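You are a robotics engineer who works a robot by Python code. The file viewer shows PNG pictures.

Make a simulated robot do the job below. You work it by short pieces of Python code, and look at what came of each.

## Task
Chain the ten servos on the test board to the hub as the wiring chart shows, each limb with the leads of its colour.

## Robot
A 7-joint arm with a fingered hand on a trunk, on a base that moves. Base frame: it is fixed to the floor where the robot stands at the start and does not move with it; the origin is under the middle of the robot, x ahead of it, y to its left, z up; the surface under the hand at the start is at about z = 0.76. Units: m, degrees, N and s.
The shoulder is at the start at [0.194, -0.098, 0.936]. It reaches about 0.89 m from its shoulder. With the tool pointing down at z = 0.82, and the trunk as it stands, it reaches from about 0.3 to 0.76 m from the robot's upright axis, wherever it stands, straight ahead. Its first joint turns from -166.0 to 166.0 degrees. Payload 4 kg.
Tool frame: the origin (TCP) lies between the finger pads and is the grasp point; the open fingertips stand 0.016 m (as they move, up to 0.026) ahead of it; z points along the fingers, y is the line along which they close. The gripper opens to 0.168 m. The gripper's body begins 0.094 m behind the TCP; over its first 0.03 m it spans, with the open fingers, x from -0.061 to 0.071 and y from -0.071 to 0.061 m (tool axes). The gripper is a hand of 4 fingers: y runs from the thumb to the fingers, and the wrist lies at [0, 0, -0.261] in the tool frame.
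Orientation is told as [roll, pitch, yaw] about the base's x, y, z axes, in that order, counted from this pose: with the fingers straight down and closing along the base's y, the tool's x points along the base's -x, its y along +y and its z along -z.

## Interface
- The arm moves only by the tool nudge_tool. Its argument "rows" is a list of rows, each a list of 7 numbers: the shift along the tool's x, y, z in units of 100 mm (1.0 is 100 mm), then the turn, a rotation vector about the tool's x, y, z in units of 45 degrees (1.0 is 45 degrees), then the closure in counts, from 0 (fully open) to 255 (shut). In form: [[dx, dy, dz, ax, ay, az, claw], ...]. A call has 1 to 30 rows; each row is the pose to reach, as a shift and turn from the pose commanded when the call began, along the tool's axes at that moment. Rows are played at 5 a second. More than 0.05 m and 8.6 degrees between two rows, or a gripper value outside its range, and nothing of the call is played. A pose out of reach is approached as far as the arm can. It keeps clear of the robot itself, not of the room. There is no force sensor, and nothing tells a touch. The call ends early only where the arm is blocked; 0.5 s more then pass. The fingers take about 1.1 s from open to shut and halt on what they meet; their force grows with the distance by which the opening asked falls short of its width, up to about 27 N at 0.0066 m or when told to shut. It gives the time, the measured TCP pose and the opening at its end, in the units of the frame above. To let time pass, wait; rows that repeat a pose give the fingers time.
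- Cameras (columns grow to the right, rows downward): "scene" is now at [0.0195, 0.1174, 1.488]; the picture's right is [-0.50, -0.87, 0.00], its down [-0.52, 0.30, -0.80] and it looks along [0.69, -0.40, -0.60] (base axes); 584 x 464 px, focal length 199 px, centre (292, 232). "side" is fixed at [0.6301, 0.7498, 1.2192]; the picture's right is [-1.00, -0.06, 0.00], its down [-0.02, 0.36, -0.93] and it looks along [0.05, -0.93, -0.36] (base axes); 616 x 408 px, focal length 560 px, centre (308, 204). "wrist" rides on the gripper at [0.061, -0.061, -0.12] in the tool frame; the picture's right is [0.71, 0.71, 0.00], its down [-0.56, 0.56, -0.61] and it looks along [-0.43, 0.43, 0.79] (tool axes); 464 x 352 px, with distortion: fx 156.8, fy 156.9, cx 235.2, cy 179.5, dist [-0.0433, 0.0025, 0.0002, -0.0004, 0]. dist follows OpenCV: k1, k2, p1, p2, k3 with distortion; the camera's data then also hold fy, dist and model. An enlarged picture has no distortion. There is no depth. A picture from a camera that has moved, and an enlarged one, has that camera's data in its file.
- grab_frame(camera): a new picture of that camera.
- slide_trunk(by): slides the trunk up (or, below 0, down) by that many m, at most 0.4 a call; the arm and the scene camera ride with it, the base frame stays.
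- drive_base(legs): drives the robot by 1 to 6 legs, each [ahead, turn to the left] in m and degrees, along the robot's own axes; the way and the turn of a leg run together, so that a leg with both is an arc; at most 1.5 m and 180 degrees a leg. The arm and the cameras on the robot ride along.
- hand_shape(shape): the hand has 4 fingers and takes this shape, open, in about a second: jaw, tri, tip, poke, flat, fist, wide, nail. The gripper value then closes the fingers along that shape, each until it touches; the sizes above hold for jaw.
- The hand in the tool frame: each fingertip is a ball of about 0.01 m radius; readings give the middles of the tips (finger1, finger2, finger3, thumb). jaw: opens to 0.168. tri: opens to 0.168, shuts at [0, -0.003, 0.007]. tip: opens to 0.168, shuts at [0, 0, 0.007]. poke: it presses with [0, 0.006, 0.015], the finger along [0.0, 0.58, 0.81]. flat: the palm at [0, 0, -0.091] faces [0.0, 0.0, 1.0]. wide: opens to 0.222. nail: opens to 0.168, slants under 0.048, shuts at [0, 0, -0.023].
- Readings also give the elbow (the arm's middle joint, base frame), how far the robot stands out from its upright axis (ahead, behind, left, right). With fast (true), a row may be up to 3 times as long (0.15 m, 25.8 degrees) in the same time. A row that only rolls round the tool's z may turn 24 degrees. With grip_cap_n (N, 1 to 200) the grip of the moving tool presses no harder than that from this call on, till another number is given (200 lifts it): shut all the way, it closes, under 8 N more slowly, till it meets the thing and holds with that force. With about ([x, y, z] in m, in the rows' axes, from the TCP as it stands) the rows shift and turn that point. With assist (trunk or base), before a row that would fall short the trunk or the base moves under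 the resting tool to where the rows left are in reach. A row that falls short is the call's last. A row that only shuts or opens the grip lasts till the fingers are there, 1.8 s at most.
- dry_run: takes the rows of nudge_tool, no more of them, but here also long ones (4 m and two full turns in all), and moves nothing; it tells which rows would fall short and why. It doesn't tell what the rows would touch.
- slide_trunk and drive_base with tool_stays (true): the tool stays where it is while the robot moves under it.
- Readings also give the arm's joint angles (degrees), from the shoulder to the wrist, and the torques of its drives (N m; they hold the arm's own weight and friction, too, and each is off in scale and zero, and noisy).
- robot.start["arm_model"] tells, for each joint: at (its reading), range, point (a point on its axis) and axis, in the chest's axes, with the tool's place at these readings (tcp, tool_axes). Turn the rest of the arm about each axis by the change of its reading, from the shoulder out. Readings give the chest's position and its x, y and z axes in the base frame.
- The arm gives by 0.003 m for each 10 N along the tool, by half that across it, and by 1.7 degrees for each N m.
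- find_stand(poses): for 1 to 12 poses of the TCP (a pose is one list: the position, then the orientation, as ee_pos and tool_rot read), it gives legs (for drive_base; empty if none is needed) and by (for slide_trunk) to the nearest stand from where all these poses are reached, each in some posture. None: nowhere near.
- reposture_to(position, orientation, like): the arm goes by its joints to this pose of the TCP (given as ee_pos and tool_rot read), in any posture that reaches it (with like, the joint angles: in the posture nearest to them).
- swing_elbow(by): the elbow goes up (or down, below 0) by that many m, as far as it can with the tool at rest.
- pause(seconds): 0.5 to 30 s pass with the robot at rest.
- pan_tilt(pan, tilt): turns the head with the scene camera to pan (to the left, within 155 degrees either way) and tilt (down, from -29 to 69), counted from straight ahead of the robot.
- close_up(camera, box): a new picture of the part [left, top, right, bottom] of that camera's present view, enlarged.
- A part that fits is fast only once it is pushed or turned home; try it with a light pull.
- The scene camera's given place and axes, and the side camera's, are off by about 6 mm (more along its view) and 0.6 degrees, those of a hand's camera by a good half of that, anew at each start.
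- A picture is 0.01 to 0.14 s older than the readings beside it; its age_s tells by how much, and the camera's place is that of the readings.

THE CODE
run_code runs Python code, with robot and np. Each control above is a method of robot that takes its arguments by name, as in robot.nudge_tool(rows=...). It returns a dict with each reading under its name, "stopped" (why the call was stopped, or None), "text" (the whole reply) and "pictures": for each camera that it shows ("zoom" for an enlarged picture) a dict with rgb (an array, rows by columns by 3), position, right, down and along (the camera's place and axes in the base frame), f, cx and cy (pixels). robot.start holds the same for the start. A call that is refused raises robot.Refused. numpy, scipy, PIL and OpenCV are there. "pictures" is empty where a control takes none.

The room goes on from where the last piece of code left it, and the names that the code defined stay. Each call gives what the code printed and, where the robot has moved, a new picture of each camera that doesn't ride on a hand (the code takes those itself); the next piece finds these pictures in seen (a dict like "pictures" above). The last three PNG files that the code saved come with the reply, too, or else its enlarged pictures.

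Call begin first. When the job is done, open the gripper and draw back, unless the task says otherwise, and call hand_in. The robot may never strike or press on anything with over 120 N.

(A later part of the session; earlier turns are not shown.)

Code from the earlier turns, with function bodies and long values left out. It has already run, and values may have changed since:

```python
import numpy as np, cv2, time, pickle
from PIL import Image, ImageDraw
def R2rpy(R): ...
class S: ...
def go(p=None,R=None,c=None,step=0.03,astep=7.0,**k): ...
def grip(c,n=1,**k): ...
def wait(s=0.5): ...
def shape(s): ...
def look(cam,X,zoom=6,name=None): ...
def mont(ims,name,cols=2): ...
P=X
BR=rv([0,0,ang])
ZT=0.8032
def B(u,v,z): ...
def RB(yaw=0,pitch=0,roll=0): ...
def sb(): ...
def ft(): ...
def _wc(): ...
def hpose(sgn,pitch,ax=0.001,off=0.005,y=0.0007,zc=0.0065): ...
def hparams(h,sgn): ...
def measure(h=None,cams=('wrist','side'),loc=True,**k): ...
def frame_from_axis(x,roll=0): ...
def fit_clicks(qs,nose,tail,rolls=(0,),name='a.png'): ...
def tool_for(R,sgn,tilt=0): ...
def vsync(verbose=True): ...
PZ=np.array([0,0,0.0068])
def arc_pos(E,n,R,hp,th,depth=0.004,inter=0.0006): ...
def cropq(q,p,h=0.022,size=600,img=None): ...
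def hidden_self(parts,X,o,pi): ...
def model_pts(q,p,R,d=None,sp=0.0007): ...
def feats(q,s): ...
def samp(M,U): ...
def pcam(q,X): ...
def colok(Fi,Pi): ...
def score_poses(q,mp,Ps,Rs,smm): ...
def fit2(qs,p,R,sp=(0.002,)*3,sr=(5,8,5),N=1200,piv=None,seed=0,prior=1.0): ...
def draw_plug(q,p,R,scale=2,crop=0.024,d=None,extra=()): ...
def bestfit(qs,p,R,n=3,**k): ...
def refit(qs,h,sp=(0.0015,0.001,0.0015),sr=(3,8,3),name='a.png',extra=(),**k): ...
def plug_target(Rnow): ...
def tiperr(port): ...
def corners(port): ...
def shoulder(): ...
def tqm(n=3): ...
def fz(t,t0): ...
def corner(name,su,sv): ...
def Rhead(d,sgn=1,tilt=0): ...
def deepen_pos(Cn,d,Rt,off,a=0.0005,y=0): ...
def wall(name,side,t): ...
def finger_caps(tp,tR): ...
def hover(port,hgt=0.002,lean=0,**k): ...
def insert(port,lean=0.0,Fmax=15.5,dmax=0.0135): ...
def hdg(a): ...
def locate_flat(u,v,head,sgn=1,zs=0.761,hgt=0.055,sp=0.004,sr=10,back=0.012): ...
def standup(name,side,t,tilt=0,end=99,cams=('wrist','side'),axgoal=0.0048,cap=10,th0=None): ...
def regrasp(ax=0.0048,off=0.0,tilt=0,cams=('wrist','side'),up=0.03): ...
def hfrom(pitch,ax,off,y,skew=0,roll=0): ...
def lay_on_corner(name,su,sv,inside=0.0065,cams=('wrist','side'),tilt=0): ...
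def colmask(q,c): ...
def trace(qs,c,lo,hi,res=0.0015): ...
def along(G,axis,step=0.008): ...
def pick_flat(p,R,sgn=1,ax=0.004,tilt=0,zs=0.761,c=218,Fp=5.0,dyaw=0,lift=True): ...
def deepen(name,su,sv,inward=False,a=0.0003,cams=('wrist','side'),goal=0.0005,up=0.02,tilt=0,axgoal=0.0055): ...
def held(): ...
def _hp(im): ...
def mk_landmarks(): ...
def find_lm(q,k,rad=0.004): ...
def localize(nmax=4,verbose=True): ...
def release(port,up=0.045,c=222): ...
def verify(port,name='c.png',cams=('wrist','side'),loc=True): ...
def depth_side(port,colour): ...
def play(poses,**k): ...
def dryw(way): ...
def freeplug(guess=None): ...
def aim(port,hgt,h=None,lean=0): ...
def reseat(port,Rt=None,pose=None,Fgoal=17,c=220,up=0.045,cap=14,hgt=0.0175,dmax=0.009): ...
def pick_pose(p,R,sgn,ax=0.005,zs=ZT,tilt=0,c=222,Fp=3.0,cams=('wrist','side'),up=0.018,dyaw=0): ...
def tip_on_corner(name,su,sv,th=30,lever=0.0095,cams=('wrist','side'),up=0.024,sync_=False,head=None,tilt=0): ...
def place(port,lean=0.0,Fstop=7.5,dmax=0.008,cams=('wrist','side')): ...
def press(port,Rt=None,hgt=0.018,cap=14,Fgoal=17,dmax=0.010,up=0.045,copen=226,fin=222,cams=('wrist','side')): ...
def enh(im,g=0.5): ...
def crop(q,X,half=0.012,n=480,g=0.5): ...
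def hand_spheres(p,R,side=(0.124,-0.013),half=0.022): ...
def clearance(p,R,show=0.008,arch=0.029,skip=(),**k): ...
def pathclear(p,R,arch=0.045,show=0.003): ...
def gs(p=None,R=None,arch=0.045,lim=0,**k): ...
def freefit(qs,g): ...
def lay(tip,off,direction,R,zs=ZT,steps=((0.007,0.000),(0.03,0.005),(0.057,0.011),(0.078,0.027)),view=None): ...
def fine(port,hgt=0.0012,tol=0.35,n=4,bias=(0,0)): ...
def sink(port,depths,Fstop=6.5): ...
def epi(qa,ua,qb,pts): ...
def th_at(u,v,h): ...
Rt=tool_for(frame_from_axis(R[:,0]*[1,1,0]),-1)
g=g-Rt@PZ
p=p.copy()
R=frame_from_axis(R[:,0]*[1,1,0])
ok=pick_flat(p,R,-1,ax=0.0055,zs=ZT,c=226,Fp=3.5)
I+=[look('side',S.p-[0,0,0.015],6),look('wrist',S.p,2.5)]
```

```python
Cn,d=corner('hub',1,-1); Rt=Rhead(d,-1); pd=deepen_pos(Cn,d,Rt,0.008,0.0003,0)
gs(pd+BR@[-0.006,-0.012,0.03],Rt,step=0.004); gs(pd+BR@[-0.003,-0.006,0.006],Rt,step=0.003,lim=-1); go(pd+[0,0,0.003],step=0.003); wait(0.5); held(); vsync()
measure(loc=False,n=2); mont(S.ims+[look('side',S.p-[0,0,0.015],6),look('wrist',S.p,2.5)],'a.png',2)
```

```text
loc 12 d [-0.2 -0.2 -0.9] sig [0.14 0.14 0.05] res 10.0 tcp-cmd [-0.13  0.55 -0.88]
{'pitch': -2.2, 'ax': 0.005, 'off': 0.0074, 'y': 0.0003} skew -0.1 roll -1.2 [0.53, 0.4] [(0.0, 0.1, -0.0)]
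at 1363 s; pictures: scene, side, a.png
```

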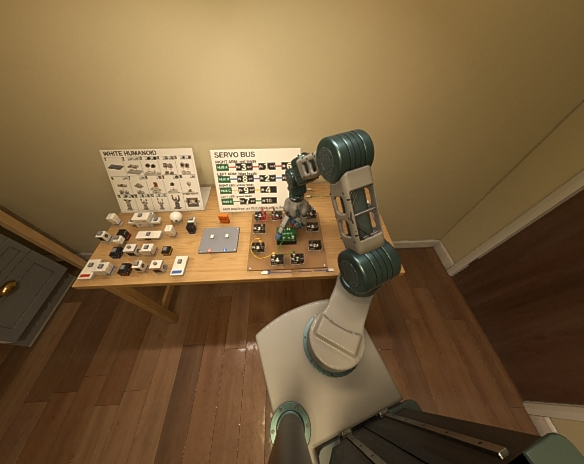

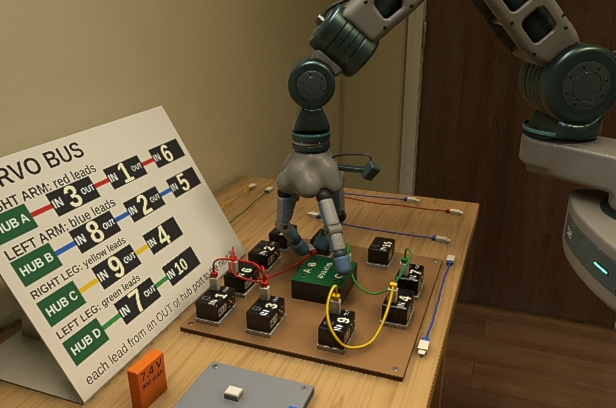

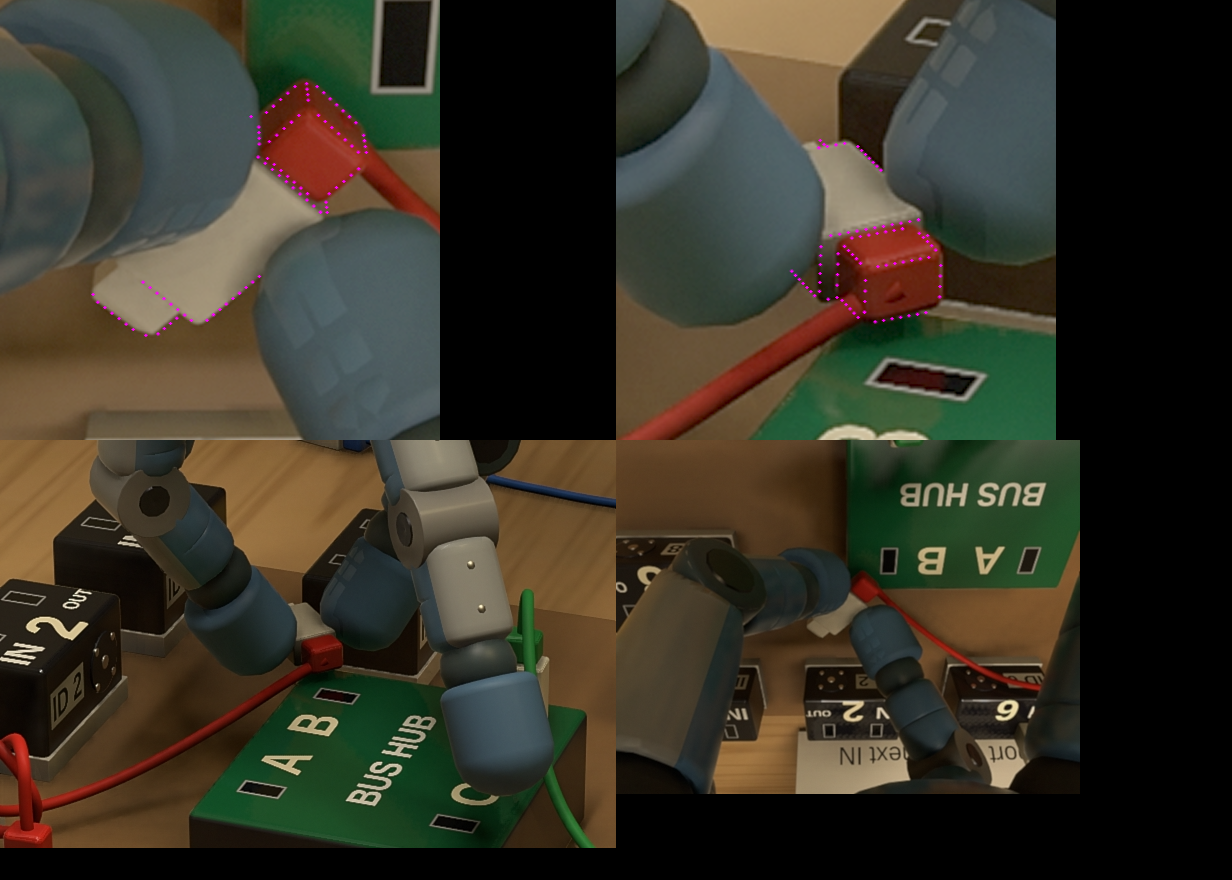

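```python
src='''
def deepen(name,su,sv,inward=False,a=0.0003,cams=('wrist','side'),goal=0.0007,up=0.02,tilt=0,axgoal=0.0058,there=False):
    Cn,d=corner(name,su,sv); Rt=Rhead(-d if inward else d,S.sgn,tilt); hp=hparams(S.h,S.sgn)
    c=clearance(deepen_pos(Cn,d,Rt,0,a),Rt,side=(0.112,-0.003),half=0.014,show=0.004); print(c); assert all(v>-1.5 for v in c.values())
    pd=deepen_pos(Cn,d,Rt,0.008,a,hp['y'])
    if not there:
        gs(np.r_[pd[:2],max(S.cp[2],0.835)],Rt,step=0.007,astep=4,arch=0.032); go(pd+[0,0,0.005],step=0.004); wait(0.5); held(); vsync()
        hp=hparams(measure(loc=False,cams=cams,n=2),S.sgn)
    I=S.ims; off=goal; y=hp['y']; sl=float(np.clip(axgoal-hp['ax'],0,0.003))*(-1 if inward else 1)
    go(deepen_pos(Cn,d,Rt,hp['off']+0.001,a-sl,y),step=0.002); go(deepen_pos(Cn,d,Rt,hp['off']-0.001,a-sl,y),step=0.001)
    for it in range(5):
        go(deepen_pos(Cn,d,Rt,off,a,y),step=0.001); wait(0.5); localize(verbose=False)
        g=hpose(S.sgn,4,hp['ax']+abs(sl)*0.7,goal+0.0015,y) if it==0 else S.h
        hp=hparams(measure(g,loc=False,cams=cams,n=2,sr=(4,8,3),sp=(0.0015,0.001,0.002)),S.sgn); e=hp['off']-goal
        if e<0.0006 or off<-0.0045: break
        off-=min(0.0013,e)
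    I=I+S.ims; go(S.cp+[0,0,0.004+up],step=0.003); wait(0.5); held(); vsync(False)
    measure(loc=False,cams=cams,n=2); mont(I+S.ims,'a.png',4); print(ft())
'''
open('lib36.py','w').write(src); exec(src)
deepen('hub',1,-1,there=True); I=S.ims
h=tip_on_corner('hub',1,-1,th=30,head=-21); print(ft()); mont(I+S.ims+[look('side',S.p-[0,0,0.015],6),look('wrist',S.p,2.5)],'a.png',3)
```

```text
{'side-1/s5': 3.0, 'pinch+1/shub': 0.8, 'pinch-1/shub': 0.8, 'side+1/shub': 3.0}
{'pitch': 9.9, 'ax': 0.0058, 'off': 0.0007, 'y': 0.0004} skew 0.7 roll 2.1 [0.5, 0.48] [(0.0, 0.1, -0.0)]
{'pitch': 8.6, 'ax': 0.0063, 'off': 0.0009, 'y': 0.0002} skew 0.8 roll 3.6 [0.49, 0.45] [(0.0, 0.4, -0.2)]
w=5.0 f2=[ 0.  12.2  5.5] th=[  0.8 -10.9   5.5] side=[113.2  -2.8] z=0.8388 tq=[-18.37, -4.24]
{'pinch+1/shub': 3.4}
{'pitch': 17.4, 'ax': 0.0062, 'off': 0.0003, 'y': 0.0001} skew 0.2 roll -1.7 [0.51, 0.43] [(0.0, 0.1, -0.0), (0.0, 0.1, -0.0)]
w=5.0 f2=[-0.3 11.4  7.1] th=[  0.8 -10.9   5.5] side=[113.4  -2.4] z=0.8331 tq=[-19.04, -4.4]
at 1377 s; pictures: scene, side, a.png
```

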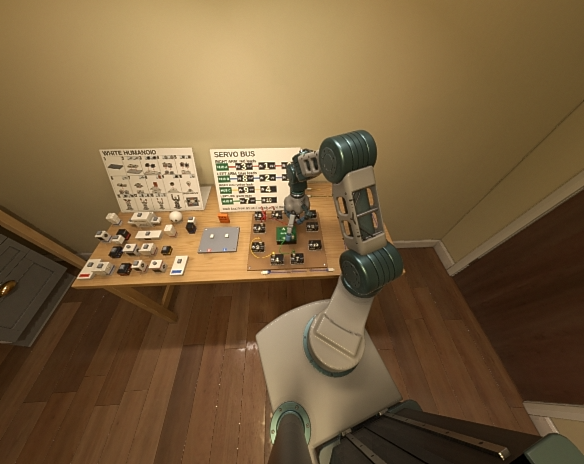

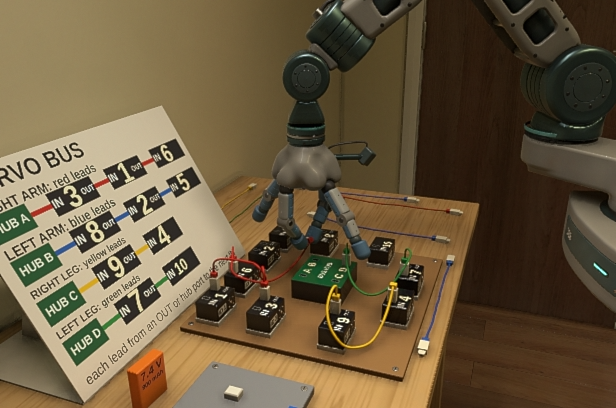

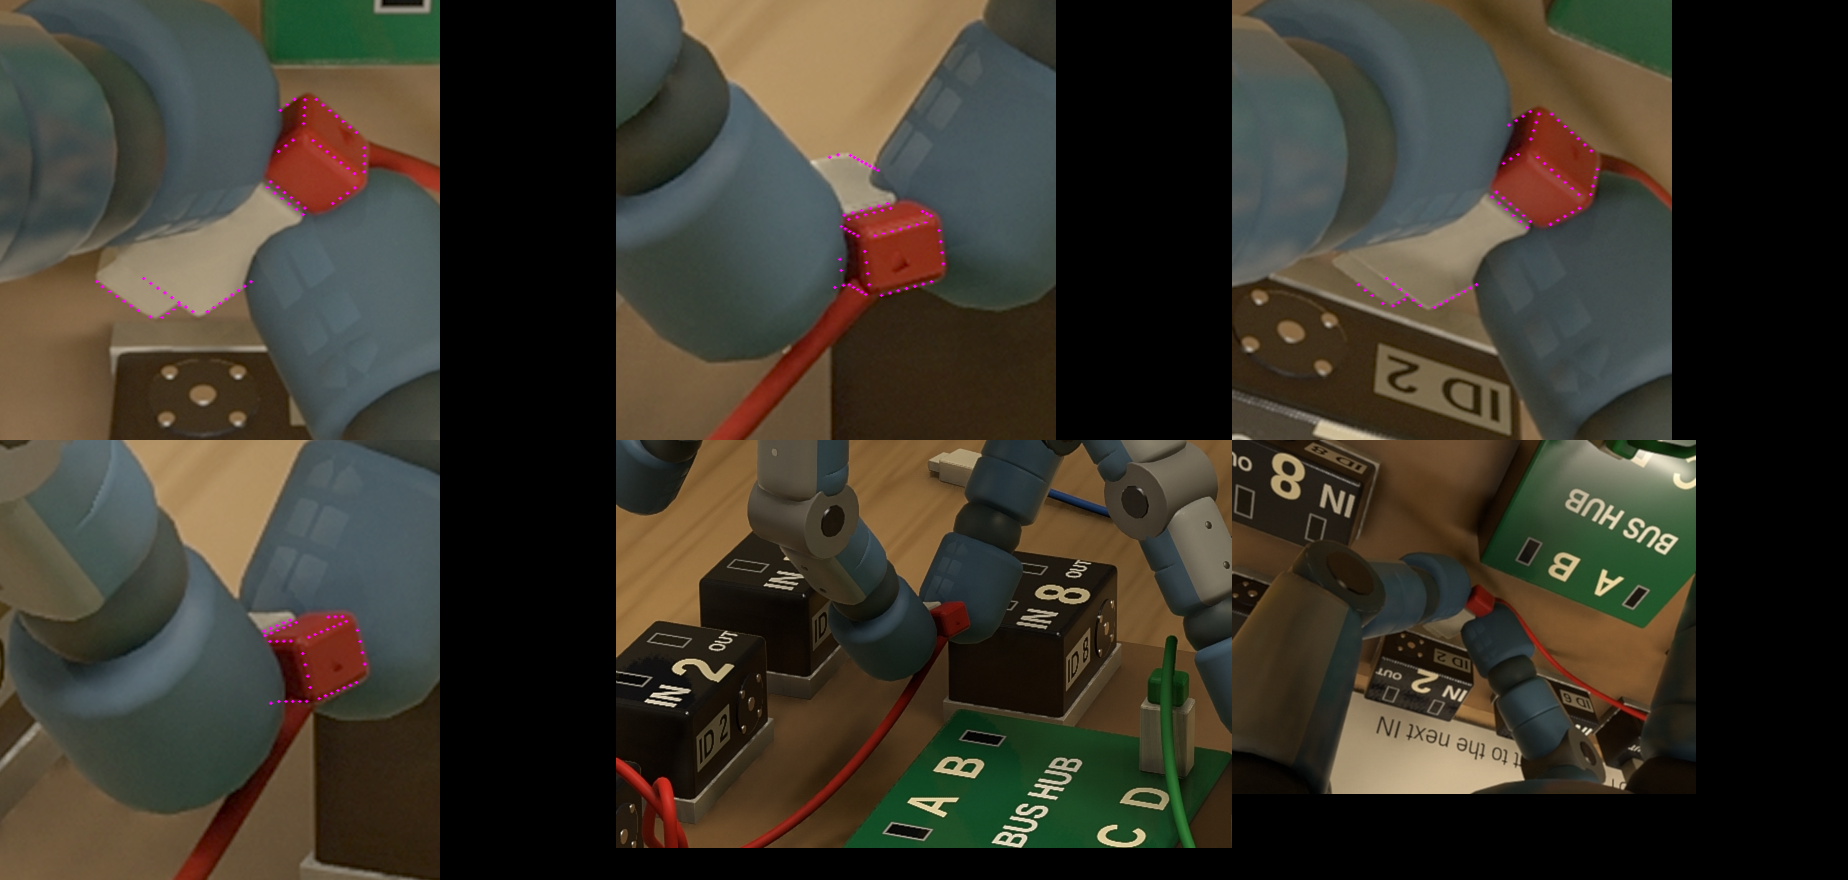

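```python
go(S.cp+[0,0,0.03],step=0.005); gs(B(0.035,-0.03,0.87),RB(-90),step=0.005,astep=4); gs(B(0.016,0.068,0.86),step=0.006); wait(0.5); held()
I=[look('side',S.p-[0,0,0.015],4),look('wrist',S.p,2)]; mont(I,'b.png')
standup('hub','L',0.016,0,end=87); sb()
```

```text
{'side-1/shub': 2.5}
loc 10 d [-0.2 -0.3 -0.3] sig [0.13 0.12 0.07] res 12.9 tcp-cmd [-0.06  0.31  0.88]
{'pitch': 15.9, 'ax': 0.006, 'off': 0.0003, 'y': 0.0001} skew 0.7 roll -2.3 [0.53, 0.46] [(0.0, 0.0, -0.0)]
{'pitch': 47.1, 'ax': 0.0049, 'off': 0.0011, 'y': 0.0007} skew 2.3 roll -0.8 [0.46, 0.4] [(0.3, 0.5, -0.7)]
{'pitch': 88.1, 'ax': 0.0045, 'off': 0.0022, 'y': -0.0001} skew -2.7 roll -1.4 [0.31, 0.37] [(0.0, 0.1, -0.0), (0.0, 0.0, -0.0), (0.0, 0.0, -0.0)]
w=4.4 f2=[-0.3 11.4  7.1] th=[-0.2 -9.7  6.2] side=[97.8  5.2] z=0.8384 tq=[-18.92, -4.26]
t 1401.7 B [0.0155 0.0511 0.8384] cmdB [0.0155 0.0511 0.8384] rotB [  0.2   0.1 -89.7] w 0.0044 q [39.0, -56.7, 32.2, 105.5, -0.1, 42.2, 34.8]
at 1402 s; pictures: scene, side, b.png, a.png
```

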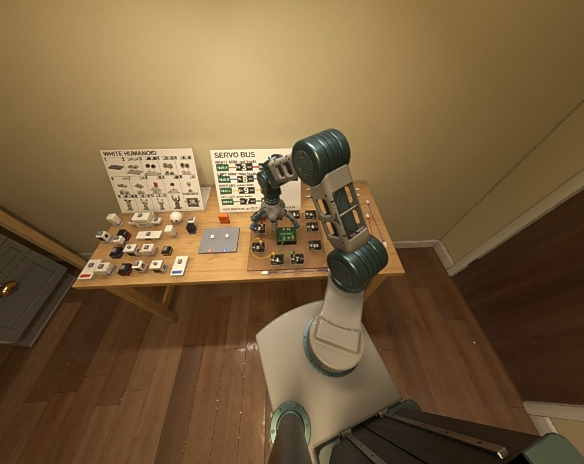

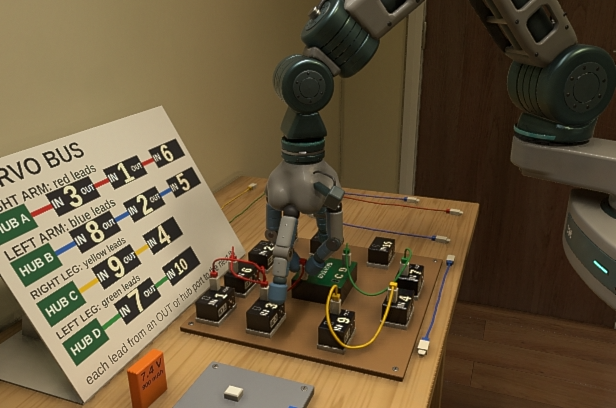

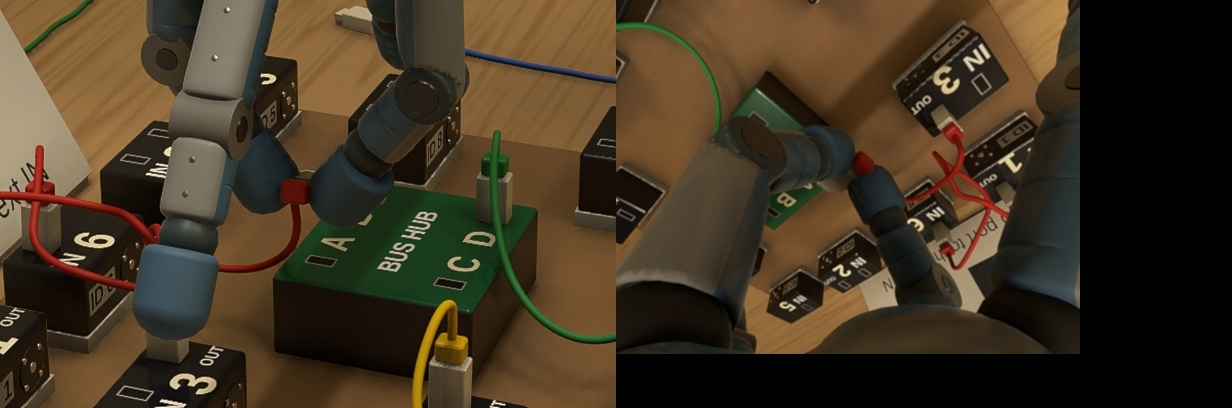

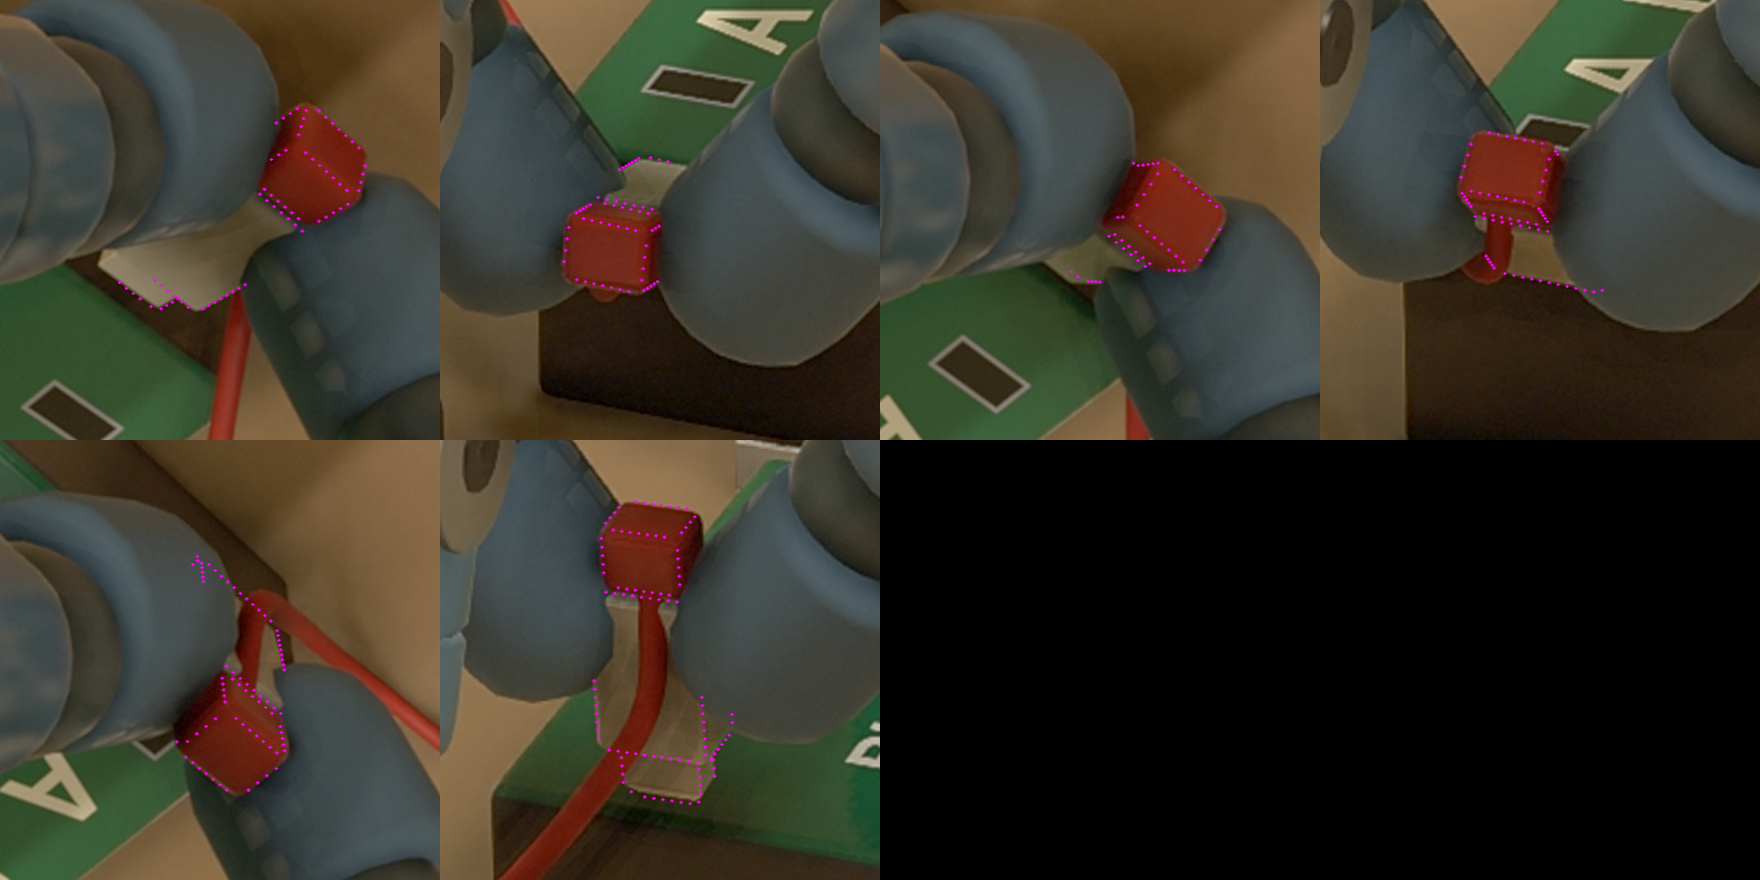

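```python
gs(B(0.02,0.05,0.90),step=0.007); gs(B(0.07,0.07,0.965),RB(-10),step=0.007,astep=5); wait(0.5); I=[look('side',S.p-[0,0,0.06],3)]
gs(B(0.12,0.15,0.955),RB(70),step=0.007,astep=5); wait(0.5); I+=[look('side',S.p-[0,0,0.06],3)]
gs(B(0.13,0.16,0.89),RB(90),step=0.006,astep=4); wait(0.5); held(); I+=[look('side',S.p-[0,0,0.04],4),look('wrist',S.p,2)]
vsync(); measure(loc=False,n=3); mont(I+S.ims,'a.png',3); sb()
```

```text
loc 8 d [ 0.9  1.  -0.3] sig [0.25 0.27 0.18] res 12.5 tcp-cmd [-0.14 -0.09  0.87]
{'pitch': 84.1, 'ax': 0.0046, 'off': 0.0017, 'y': -0.0001} skew -1.8 roll -1.3 [0.33, 0.37] [(0.1, 0.2, -0.2), (0.1, 0.7, -0.3)]
t 1415.6 B [0.1299 0.1599 0.8909] cmdB [0.1299 0.1599 0.8909] rotB [ 0.1 -0.1 89.9] w 0.0044 q [27.4, -45.2, 55.4, 52.2, -0.5, 72.3, -144.2]
at 1416 s; pictures: scene, side, a.png
```

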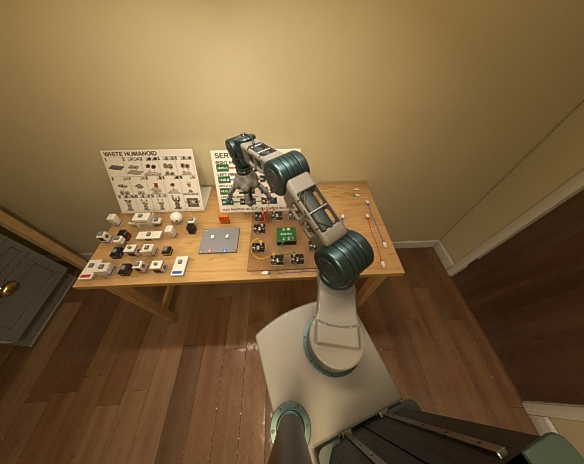

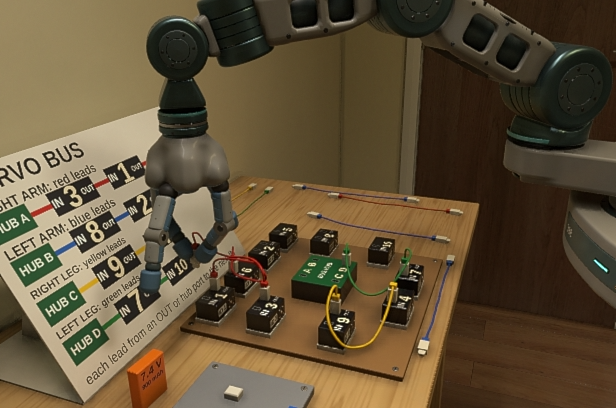

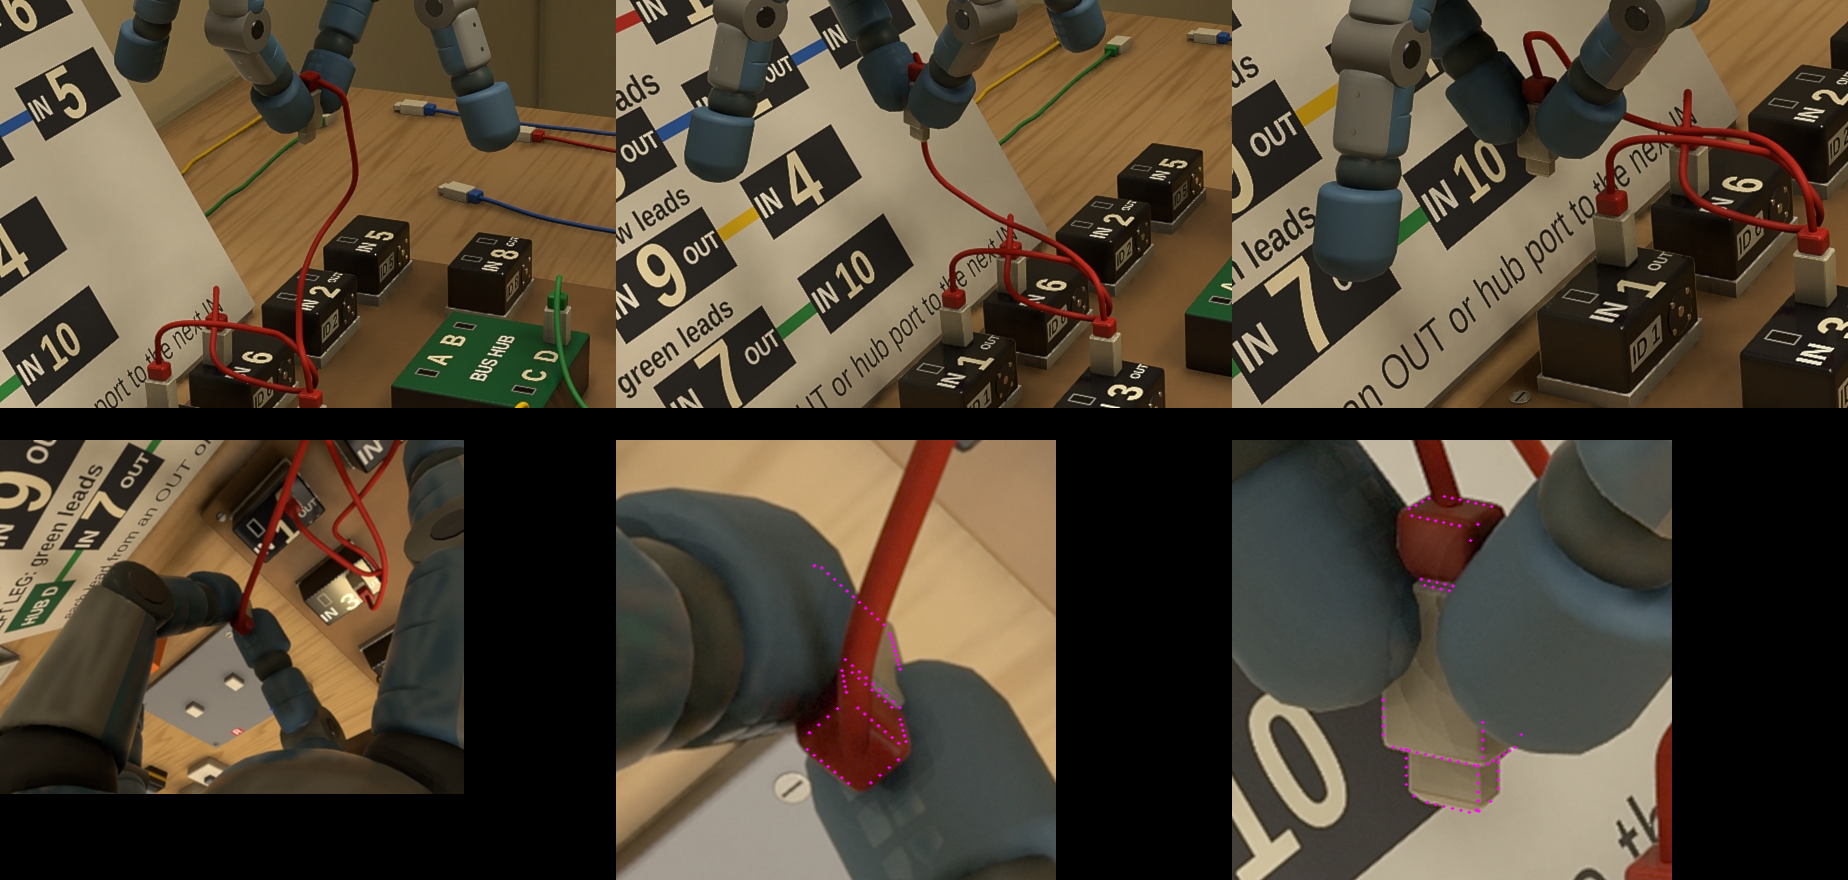

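```python
S.xt=np.array([-2.,0,0]); pt,Rt=aim('i1',0.02)
print(clearance(aim('i1',-0.005)[0],Rt,side=(0.098,0.005),half=0.011,show=0.012),clearance(aim('i1',-0.005)[0],Rt,half=0.02,show=0.012))
gs(pt,Rt,step=0.005,astep=3,arch=0.03); wait(0.5); I=[look('side',B(0.11,0.1,0.84),4)]; vsync(); measure(loc=False,n=2)
e,a=hover('i1',sr=(1.5,4,1.5),sp=(0.001,0.0007,0.001)); sb()
mont(S.ims+I+[look('side',B(0.11,0.1,0.84),4),look('wrist',B(0.12,0.09,0.82),2)],'a.png',3)
```

```text
{'pinch+1/s1': 6.9, 'pinch-1/s1': 6.2, 'side+1/plug_i6': -3.0} {'pinch+1/s1': 7.2, 'pinch-1/s1': 8.6, 'side-1/battery': 2.1}
loc 9 d [ 0.1 -0.6  0.9] sig [0.21 0.21 0.18] res 18.1 tcp-cmd [-0.19 -0.46  0.3 ]
{'pitch': 85.3, 'ax': 0.0047, 'off': 0.0018, 'y': 0.0} skew -1.4 roll -2.0 [0.35, 0.34] [(0.4, 0.5, -1.4)]
rot [ 1.5  6.7 92.1] {'side+1/plug_i6': -5.9}
Traceback (most recent call last):
  File "code168", line 4, in <module>
    e,a=hover('i1',sr=(1.5,4,1.5),sp=(0.001,0.0007,0.001)); sb()
        ~~~~~^^^^^^^^^^^^^^^^^^^^^^^^^^^^^^^^^^^^^^^^^^^^^
AssertionError: no room
at 1418 s; pictures: scene, side, a.png
```

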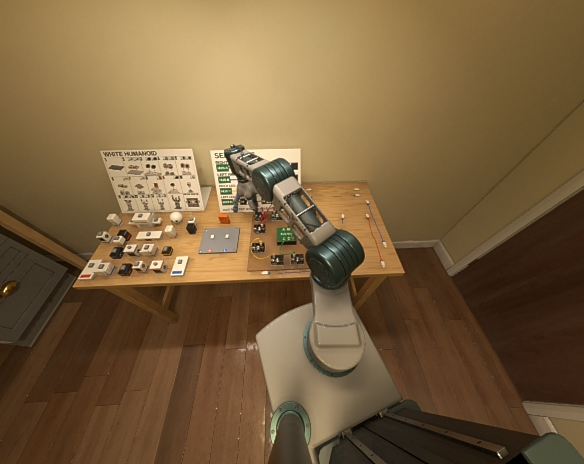

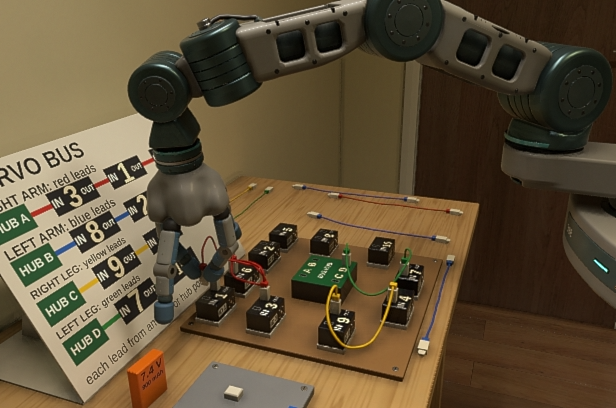

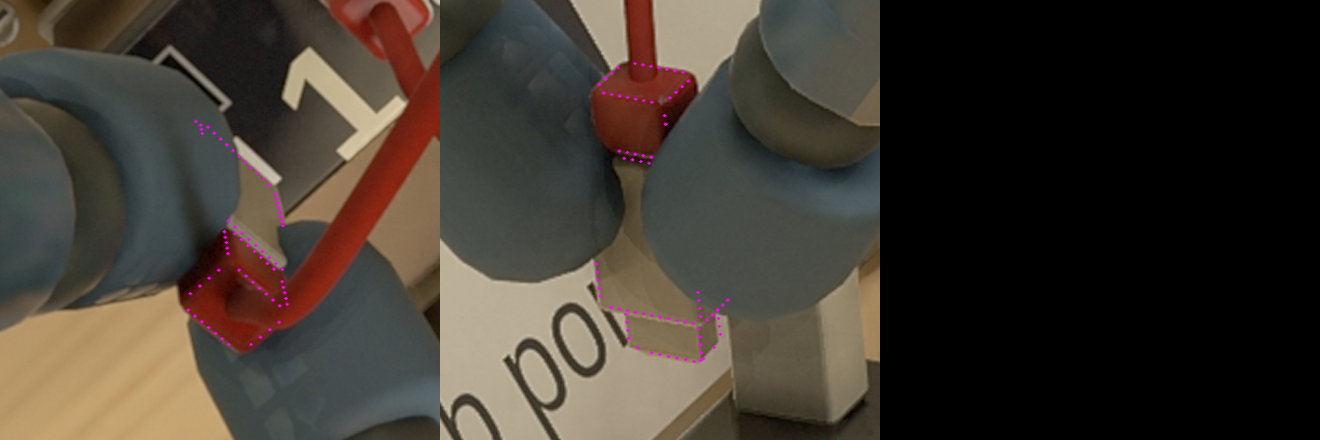

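```python
src='''
def hover(port,hgt=0.002,lean=0,depth=0.0045,lim=-1.5,**k):
    pt,Rt=aim(port,hgt,lean=lean); f=np.array(S.r['fingertips']); c=clearance(pt-[0,0,hgt+depth],Rt,side=(f[0,0],f[0,2]),half=0.012,show=0.004); print('rot',R2rpy(BR.T@Rt).round(1),c)
    assert all(v>lim for v in c.values()),'no room'
    if np.linalg.norm((pt-S.cp)[:2])>0.002:
        z=max(pt[2]+0.002,S.cp[2]); go(np.r_[S.cp[:2],z],step=0.004); go(np.r_[pt[:2],z],Rt,step=0.006,astep=4)
    go(pt,Rt,step=0.003); wait(0.5); vsync()
    k.setdefault('sr',(1.5,4,1.5)); k.setdefault('sp',(0.001,0.0007,0.001))
    measure(loc=False,extra=corners(port),**k); return tiperr(port)
def enter(port,lean=0.0,Fmax=13,hmin=0.0118,dgoal=0.0058,cams=('wrist','side')):
    """push until the hand has sunk by dgoal under the port's mouth; the plug then stands by friction"""
    h=S.h; pt,Rt=aim(port,0,lean=lean); Rp=Rt@h[1]; piv=pt+Rt@np.array([0,0,0.0065]); tip=P[port]
    Rv=plug_target(Rp)@Rp.T; lat=(tip+Rv@(piv-tip))-piv; lat[2]=0
    go(pt+[0,0,0.0012],Rt,step=0.001,astep=2); t0=tqm(2); S.t0=t0; log=[]
    for d in (0.002,0.004,0.005,0.006,0.007,0.008,0.009,0.010,0.011):
        go(pt+lat*min(1,max(0,(d-0.002)/0.004))-[0,0,d],step=0.001); F=fz(tqm(1),t0); sunk=0
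        if d>=0.005: localize(verbose=False); sunk=pt[2]-S.p[2]
        log.append((int(round(d*1e3)),F,round(float(sunk)*1e3,1)))
        if F>Fmax or sunk>dgoal or (sunk and (S.p+S.R@[0,0,0.0065])[2]-ZT<hmin): break
    print('push',log)
    hh=(h[0]-h[1][:,0]*0.0015,h[1])
    measure(hh,loc=False,cams=cams,extra=corners(port),sp=(0.002,0.0008,0.0012),sr=(2,5,2)); e,a=tiperr(port); S.I0=S.ims; S.depth=-e[2]*1e-3
    return bool(e[2]<-3.2 and abs(e[0])<1.8 and abs(e[1])<2.0)
'''
open('lib37.py','w').write(src); exec(src)
S.xt=np.array([-4.5,0,-2]); e,a=hover('i1',lim=-2.5); sb()
mont(S.ims+[look('side',B(0.12,0.08,0.84),5),look('wrist',B(0.13,0.06,0.83),3)],'a.png',2)
```

```text
rot [ 1.5  9.2 90.1] {'side+1/plug_i6': -3.0}
Traceback (most recent call last):
  File "code169", line 26, in <module>
    S.xt=np.array([-4.5,0,-2]); e,a=hover('i1',lim=-2.5); sb()
                                    ~~~~~^^^^^^^^^^^^^^^
AssertionError: no room
at 1418 s; pictures: none, as the robot has not moved
```

```python
e,a=hover('i1',lim=-3.5); sb()
mont(S.ims+[look('scene',B(0.13,0.06,0.83),6),look('wrist',B(0.13,0.05,0.83),3)],'a.png',2)
```

```text
rot [ 1.5  9.2 90.1] {'side+1/plug_i6': -3.0}
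loc 8 d [-1.   0.5 -0.2] sig [0.13 0.25 0.11] res 8.8 tcp-cmd [ 0.83  0.83 -0.3 ]
{'pitch': 85.7, 'ax': 0.0046, 'off': 0.0019, 'y': 0.0001} skew -2.1 roll -1.2 [0.33, 0.31] [(0.0, 0.0, -1.2), (0.0, 0.1, -1.3)]
  i1: tip du 1.12 dv 0.65 dz 1.82 mm; tilt about u -4.8 v -0.9 yaw -0.9
t 1420.6 B [0.1335 0.1442 0.8328] cmdB [0.1335 0.1442 0.8328] rotB [ 1.3  9.1 90.3] w 0.0044 q [17.7, -38.0, 63.7, 49.6, 20.9, 72.1, -162.2]
at 1421 s; pictures: scene, side, a.png
```

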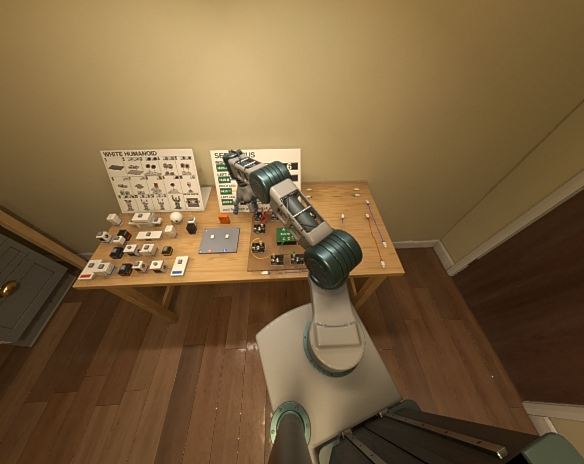

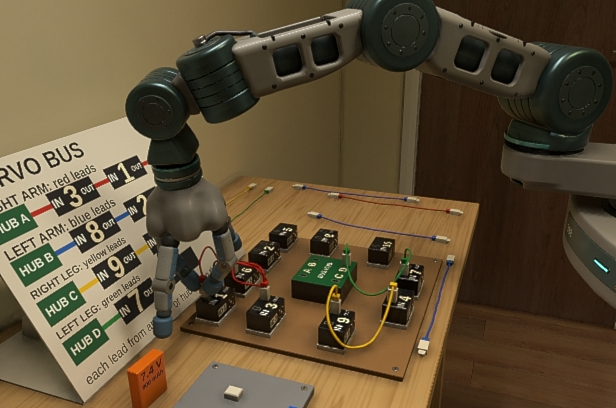

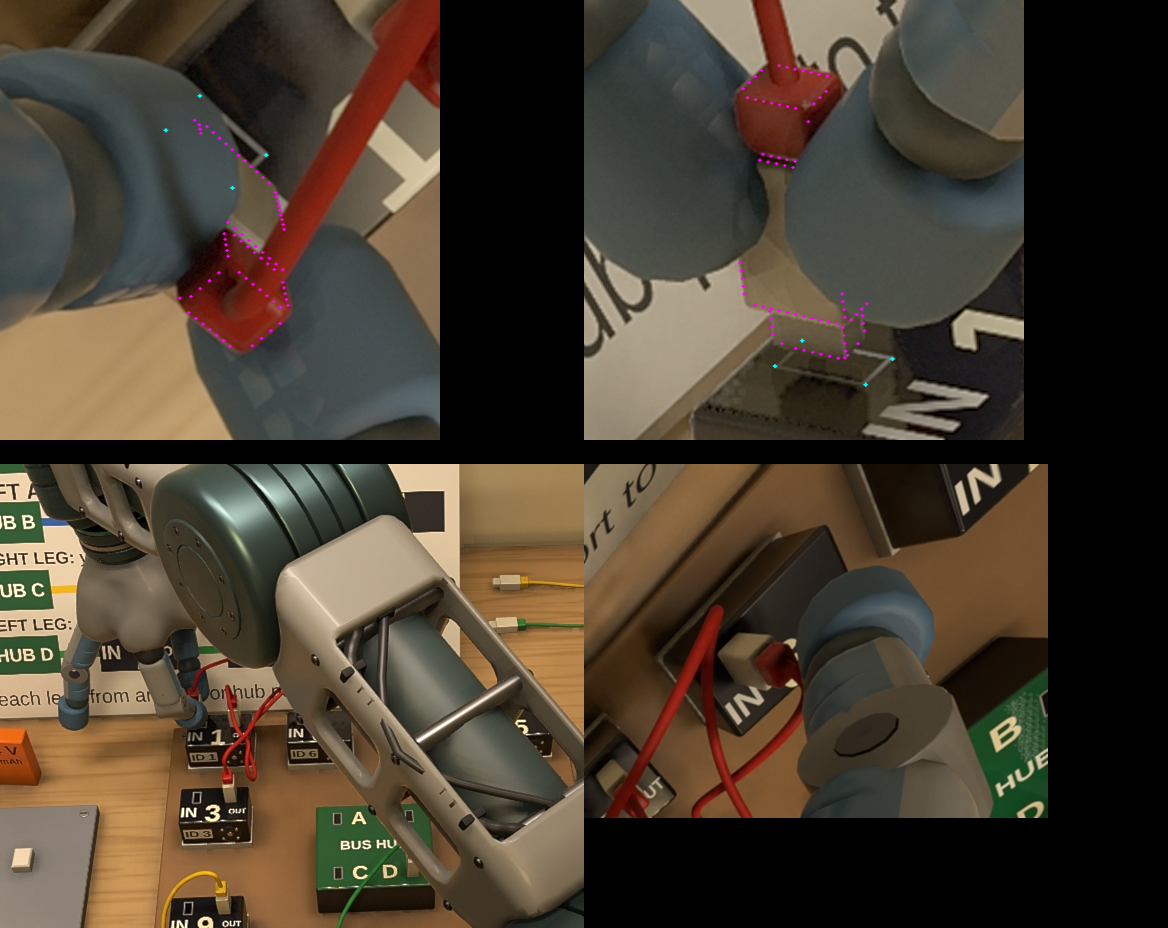

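```python
fine('i1'); ok=enter('i1',dgoal=0.0052); print(ok,ft())
mont(S.ims+[crop(S.qs[1],P['i1']+[0,0,0.003]),look('wrist',B(0.13,0.05,0.83),3)],'a.png',4)
```

```text
i1: tip du -0.34 dv 0.03 dz 1.03 mm; tilt about u -4.4 v -0.1 yaw -2.0
push [(2, 3.0, 0.0), (4, 4.8, 0.0), (5, 5.7, 2.0), (6, 7.8, 3.1), (7, 8.4, 4.0), (8, 10.7, 4.4), (9, 10.8, 4.4), (10, 12.7, 4.9), (11, 9.9, 6.9)]
{'pitch': 85.4, 'ax': 0.0031, 'off': 0.0019, 'y': 0.0002} skew -1.8 roll 1.5 [0.38, 0.24] [(0.0, 0.1, -0.0), (0.7, 1.9, -2.4)]
  i1: tip du -0.43 dv -0.18 dz -5.45 mm; tilt about u -4.1 v 0.2 yaw 0.6
True w=4.9 f2=[-0.3 11.4  7.1] th=[ 0.1 -8.5  5.1] side=[98.5  5.2] z=0.8241 tq=[-18.62, -2.84]
at 1434 s; pictures: scene, side, a.png
```

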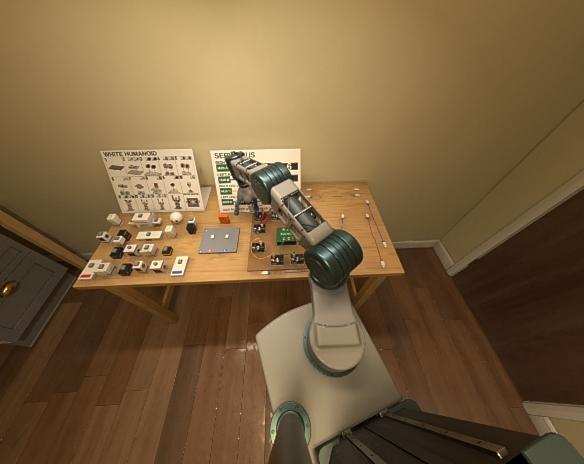

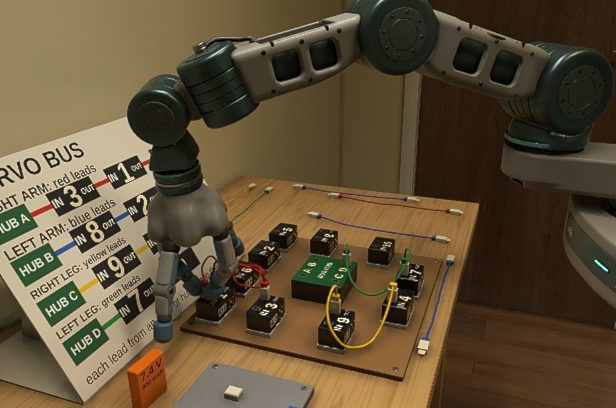

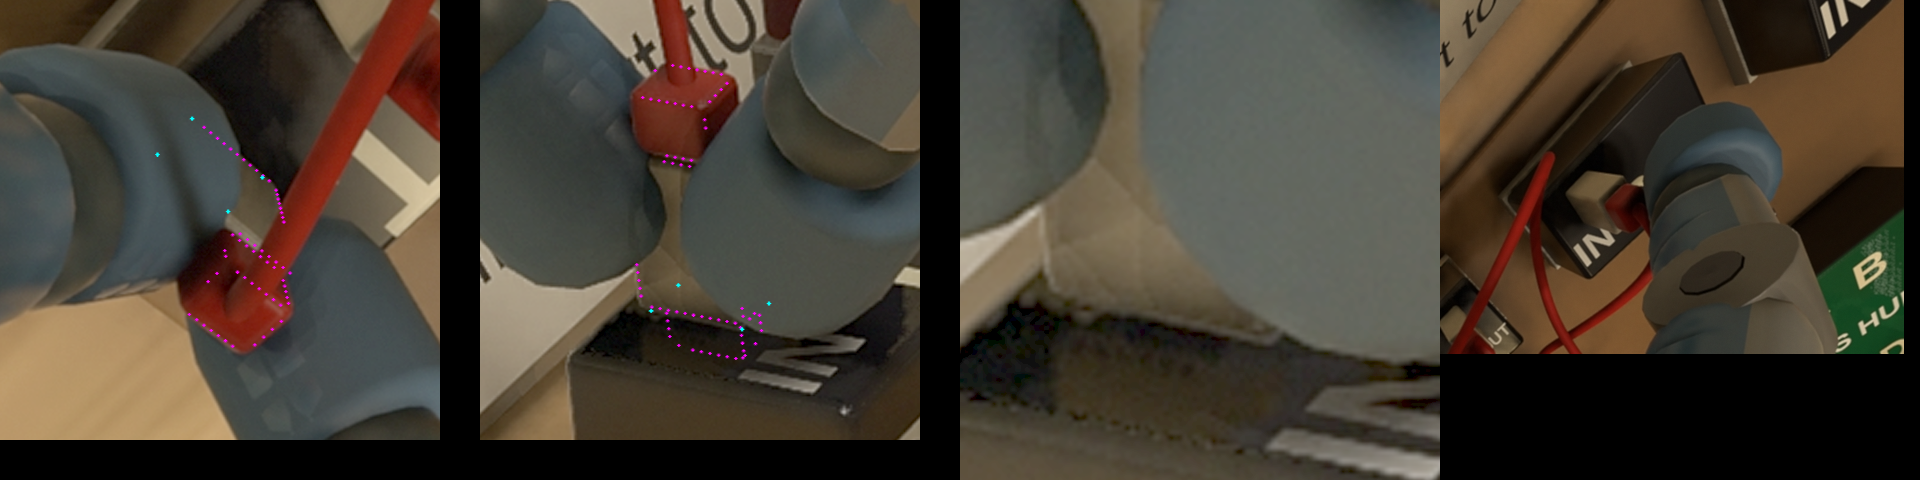

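```python
go(S.cp+[0,0,0.003],step=0.001)
print(press('i1',RB(87,0,-3),hgt=0.0175,copen=228)); S.xt=np.zeros(3); sb()
```

```text
w=10.3 f2=[ 0.  13.6  6.7] th=[  0.2 -13.2   6.5] side=[111.  -2.] z=0.8279 tq=[-27.01, -5.81]
press [(5.6, 0.4), (7.4, 1.4), (10.6, 2.0), (11.7, 2.4), (11.5, 2.9), (13.5, 4.2), (13.1, 4.3), (15.6, 4.6), (18.4, 3.9)]
verify [0.26, 0.4]  i1: tip du -0.28 dv 0.24 dz -7.09 mm; tilt about u -0.3 v 0.6 yaw -2.9
True
t 1454.8 B [0.1318 0.1395 0.8656] cmdB [0.1323 0.1392 0.8652] rotB [-0.1  2.6 86.8] w 0.0228 q [27.9, -46.0, 56.8, 54.5, 6.2, 70.2, -147.2]
at 1455 s; pictures: scene, side, c.png
```

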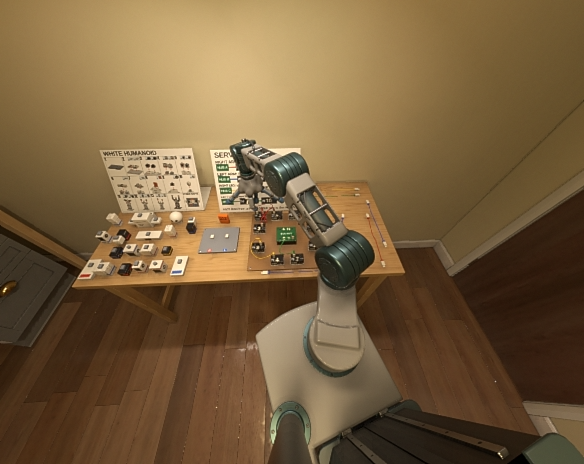

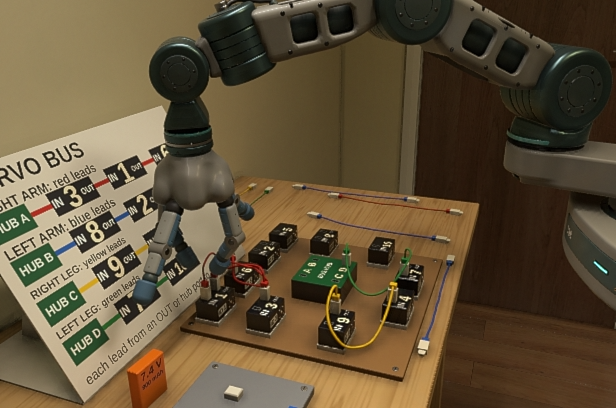

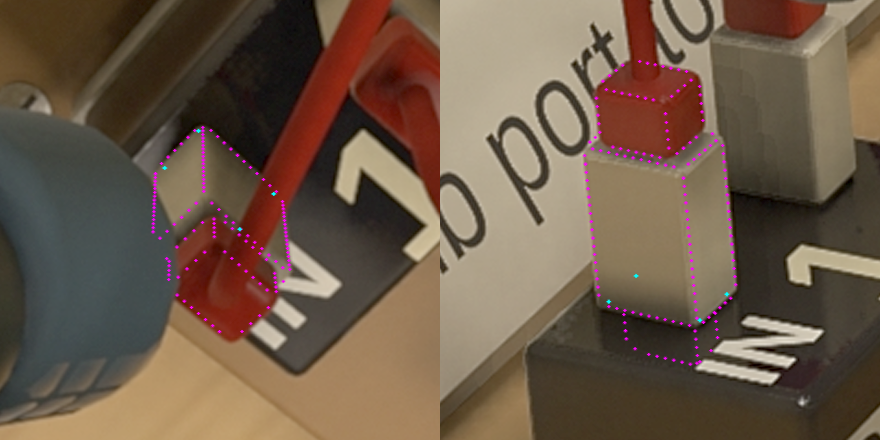

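```python
go(S.cp+[0,0,0.07],RB(80),step=0.01); gs(B(0.08,0.06,0.95),RB(30),step=0.02); wait(0.5); I=[]
localize(verbose=False)
for k in ('i6','o1','o3','i1'): verify(k,name=None,loc=False); I+=S.ims
mont(I,'c.png',4)
gs(B(-0.08,-0.25,0.95),RB(0),step=0.025); gs(B(-0.14,-0.405,0.88),RB(0),step=0.025)
p,R=locate_flat(-0.149,-0.413,180,1); sb()
```

```text
loc 16 d [ 0.8 -0.1  0.3] sig [0.62 0.35 0.15] res 5.3 tcp-cmd [ 0.8  -1.06 -0.34]
verify [0.39, 0.28]  i6: tip du 0.52 dv -0.50 dz -6.96 mm; tilt about u -4.0 v -2.2 yaw -1.0
verify [0.0, 0.39]  o1: tip du -0.34 dv 0.02 dz -6.85 mm; tilt about u -0.0 v 1.5 yaw -2.6
verify [0.33, 0.41]  o3: tip du 0.13 dv -0.06 dz -7.08 mm; tilt about u -0.7 v -0.4 yaw -0.4
verify [0.33, 0.39]  i1: tip du 0.06 dv 0.07 dz -7.09 mm; tilt about u -0.8 v -0.2 yaw -2.5
goc off [ 0.9088 -2.4121 -1.1   ] [ 0.4771 -0.1497  0.0529]
found B [-0.151  -0.4119  0.765 ] heading 177.7 down 0.0 roll 0.2 wide [-0.04  -0.999  0.003] [0.44] [(0.0, 0.0, -0.0), (0.0, 0.0, -0.0)]
t 1468.6 B [-0.139  -0.4066  0.8149] cmdB [-0.1406 -0.4046  0.816 ] rotB [0.5 0.  0.1] w 0.0287 q [98.9, -57.4, 24.9, 123.9, -0.5, 31.4, -114.0]
at 1469 s; pictures: scene, side, c.png, a.png
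```

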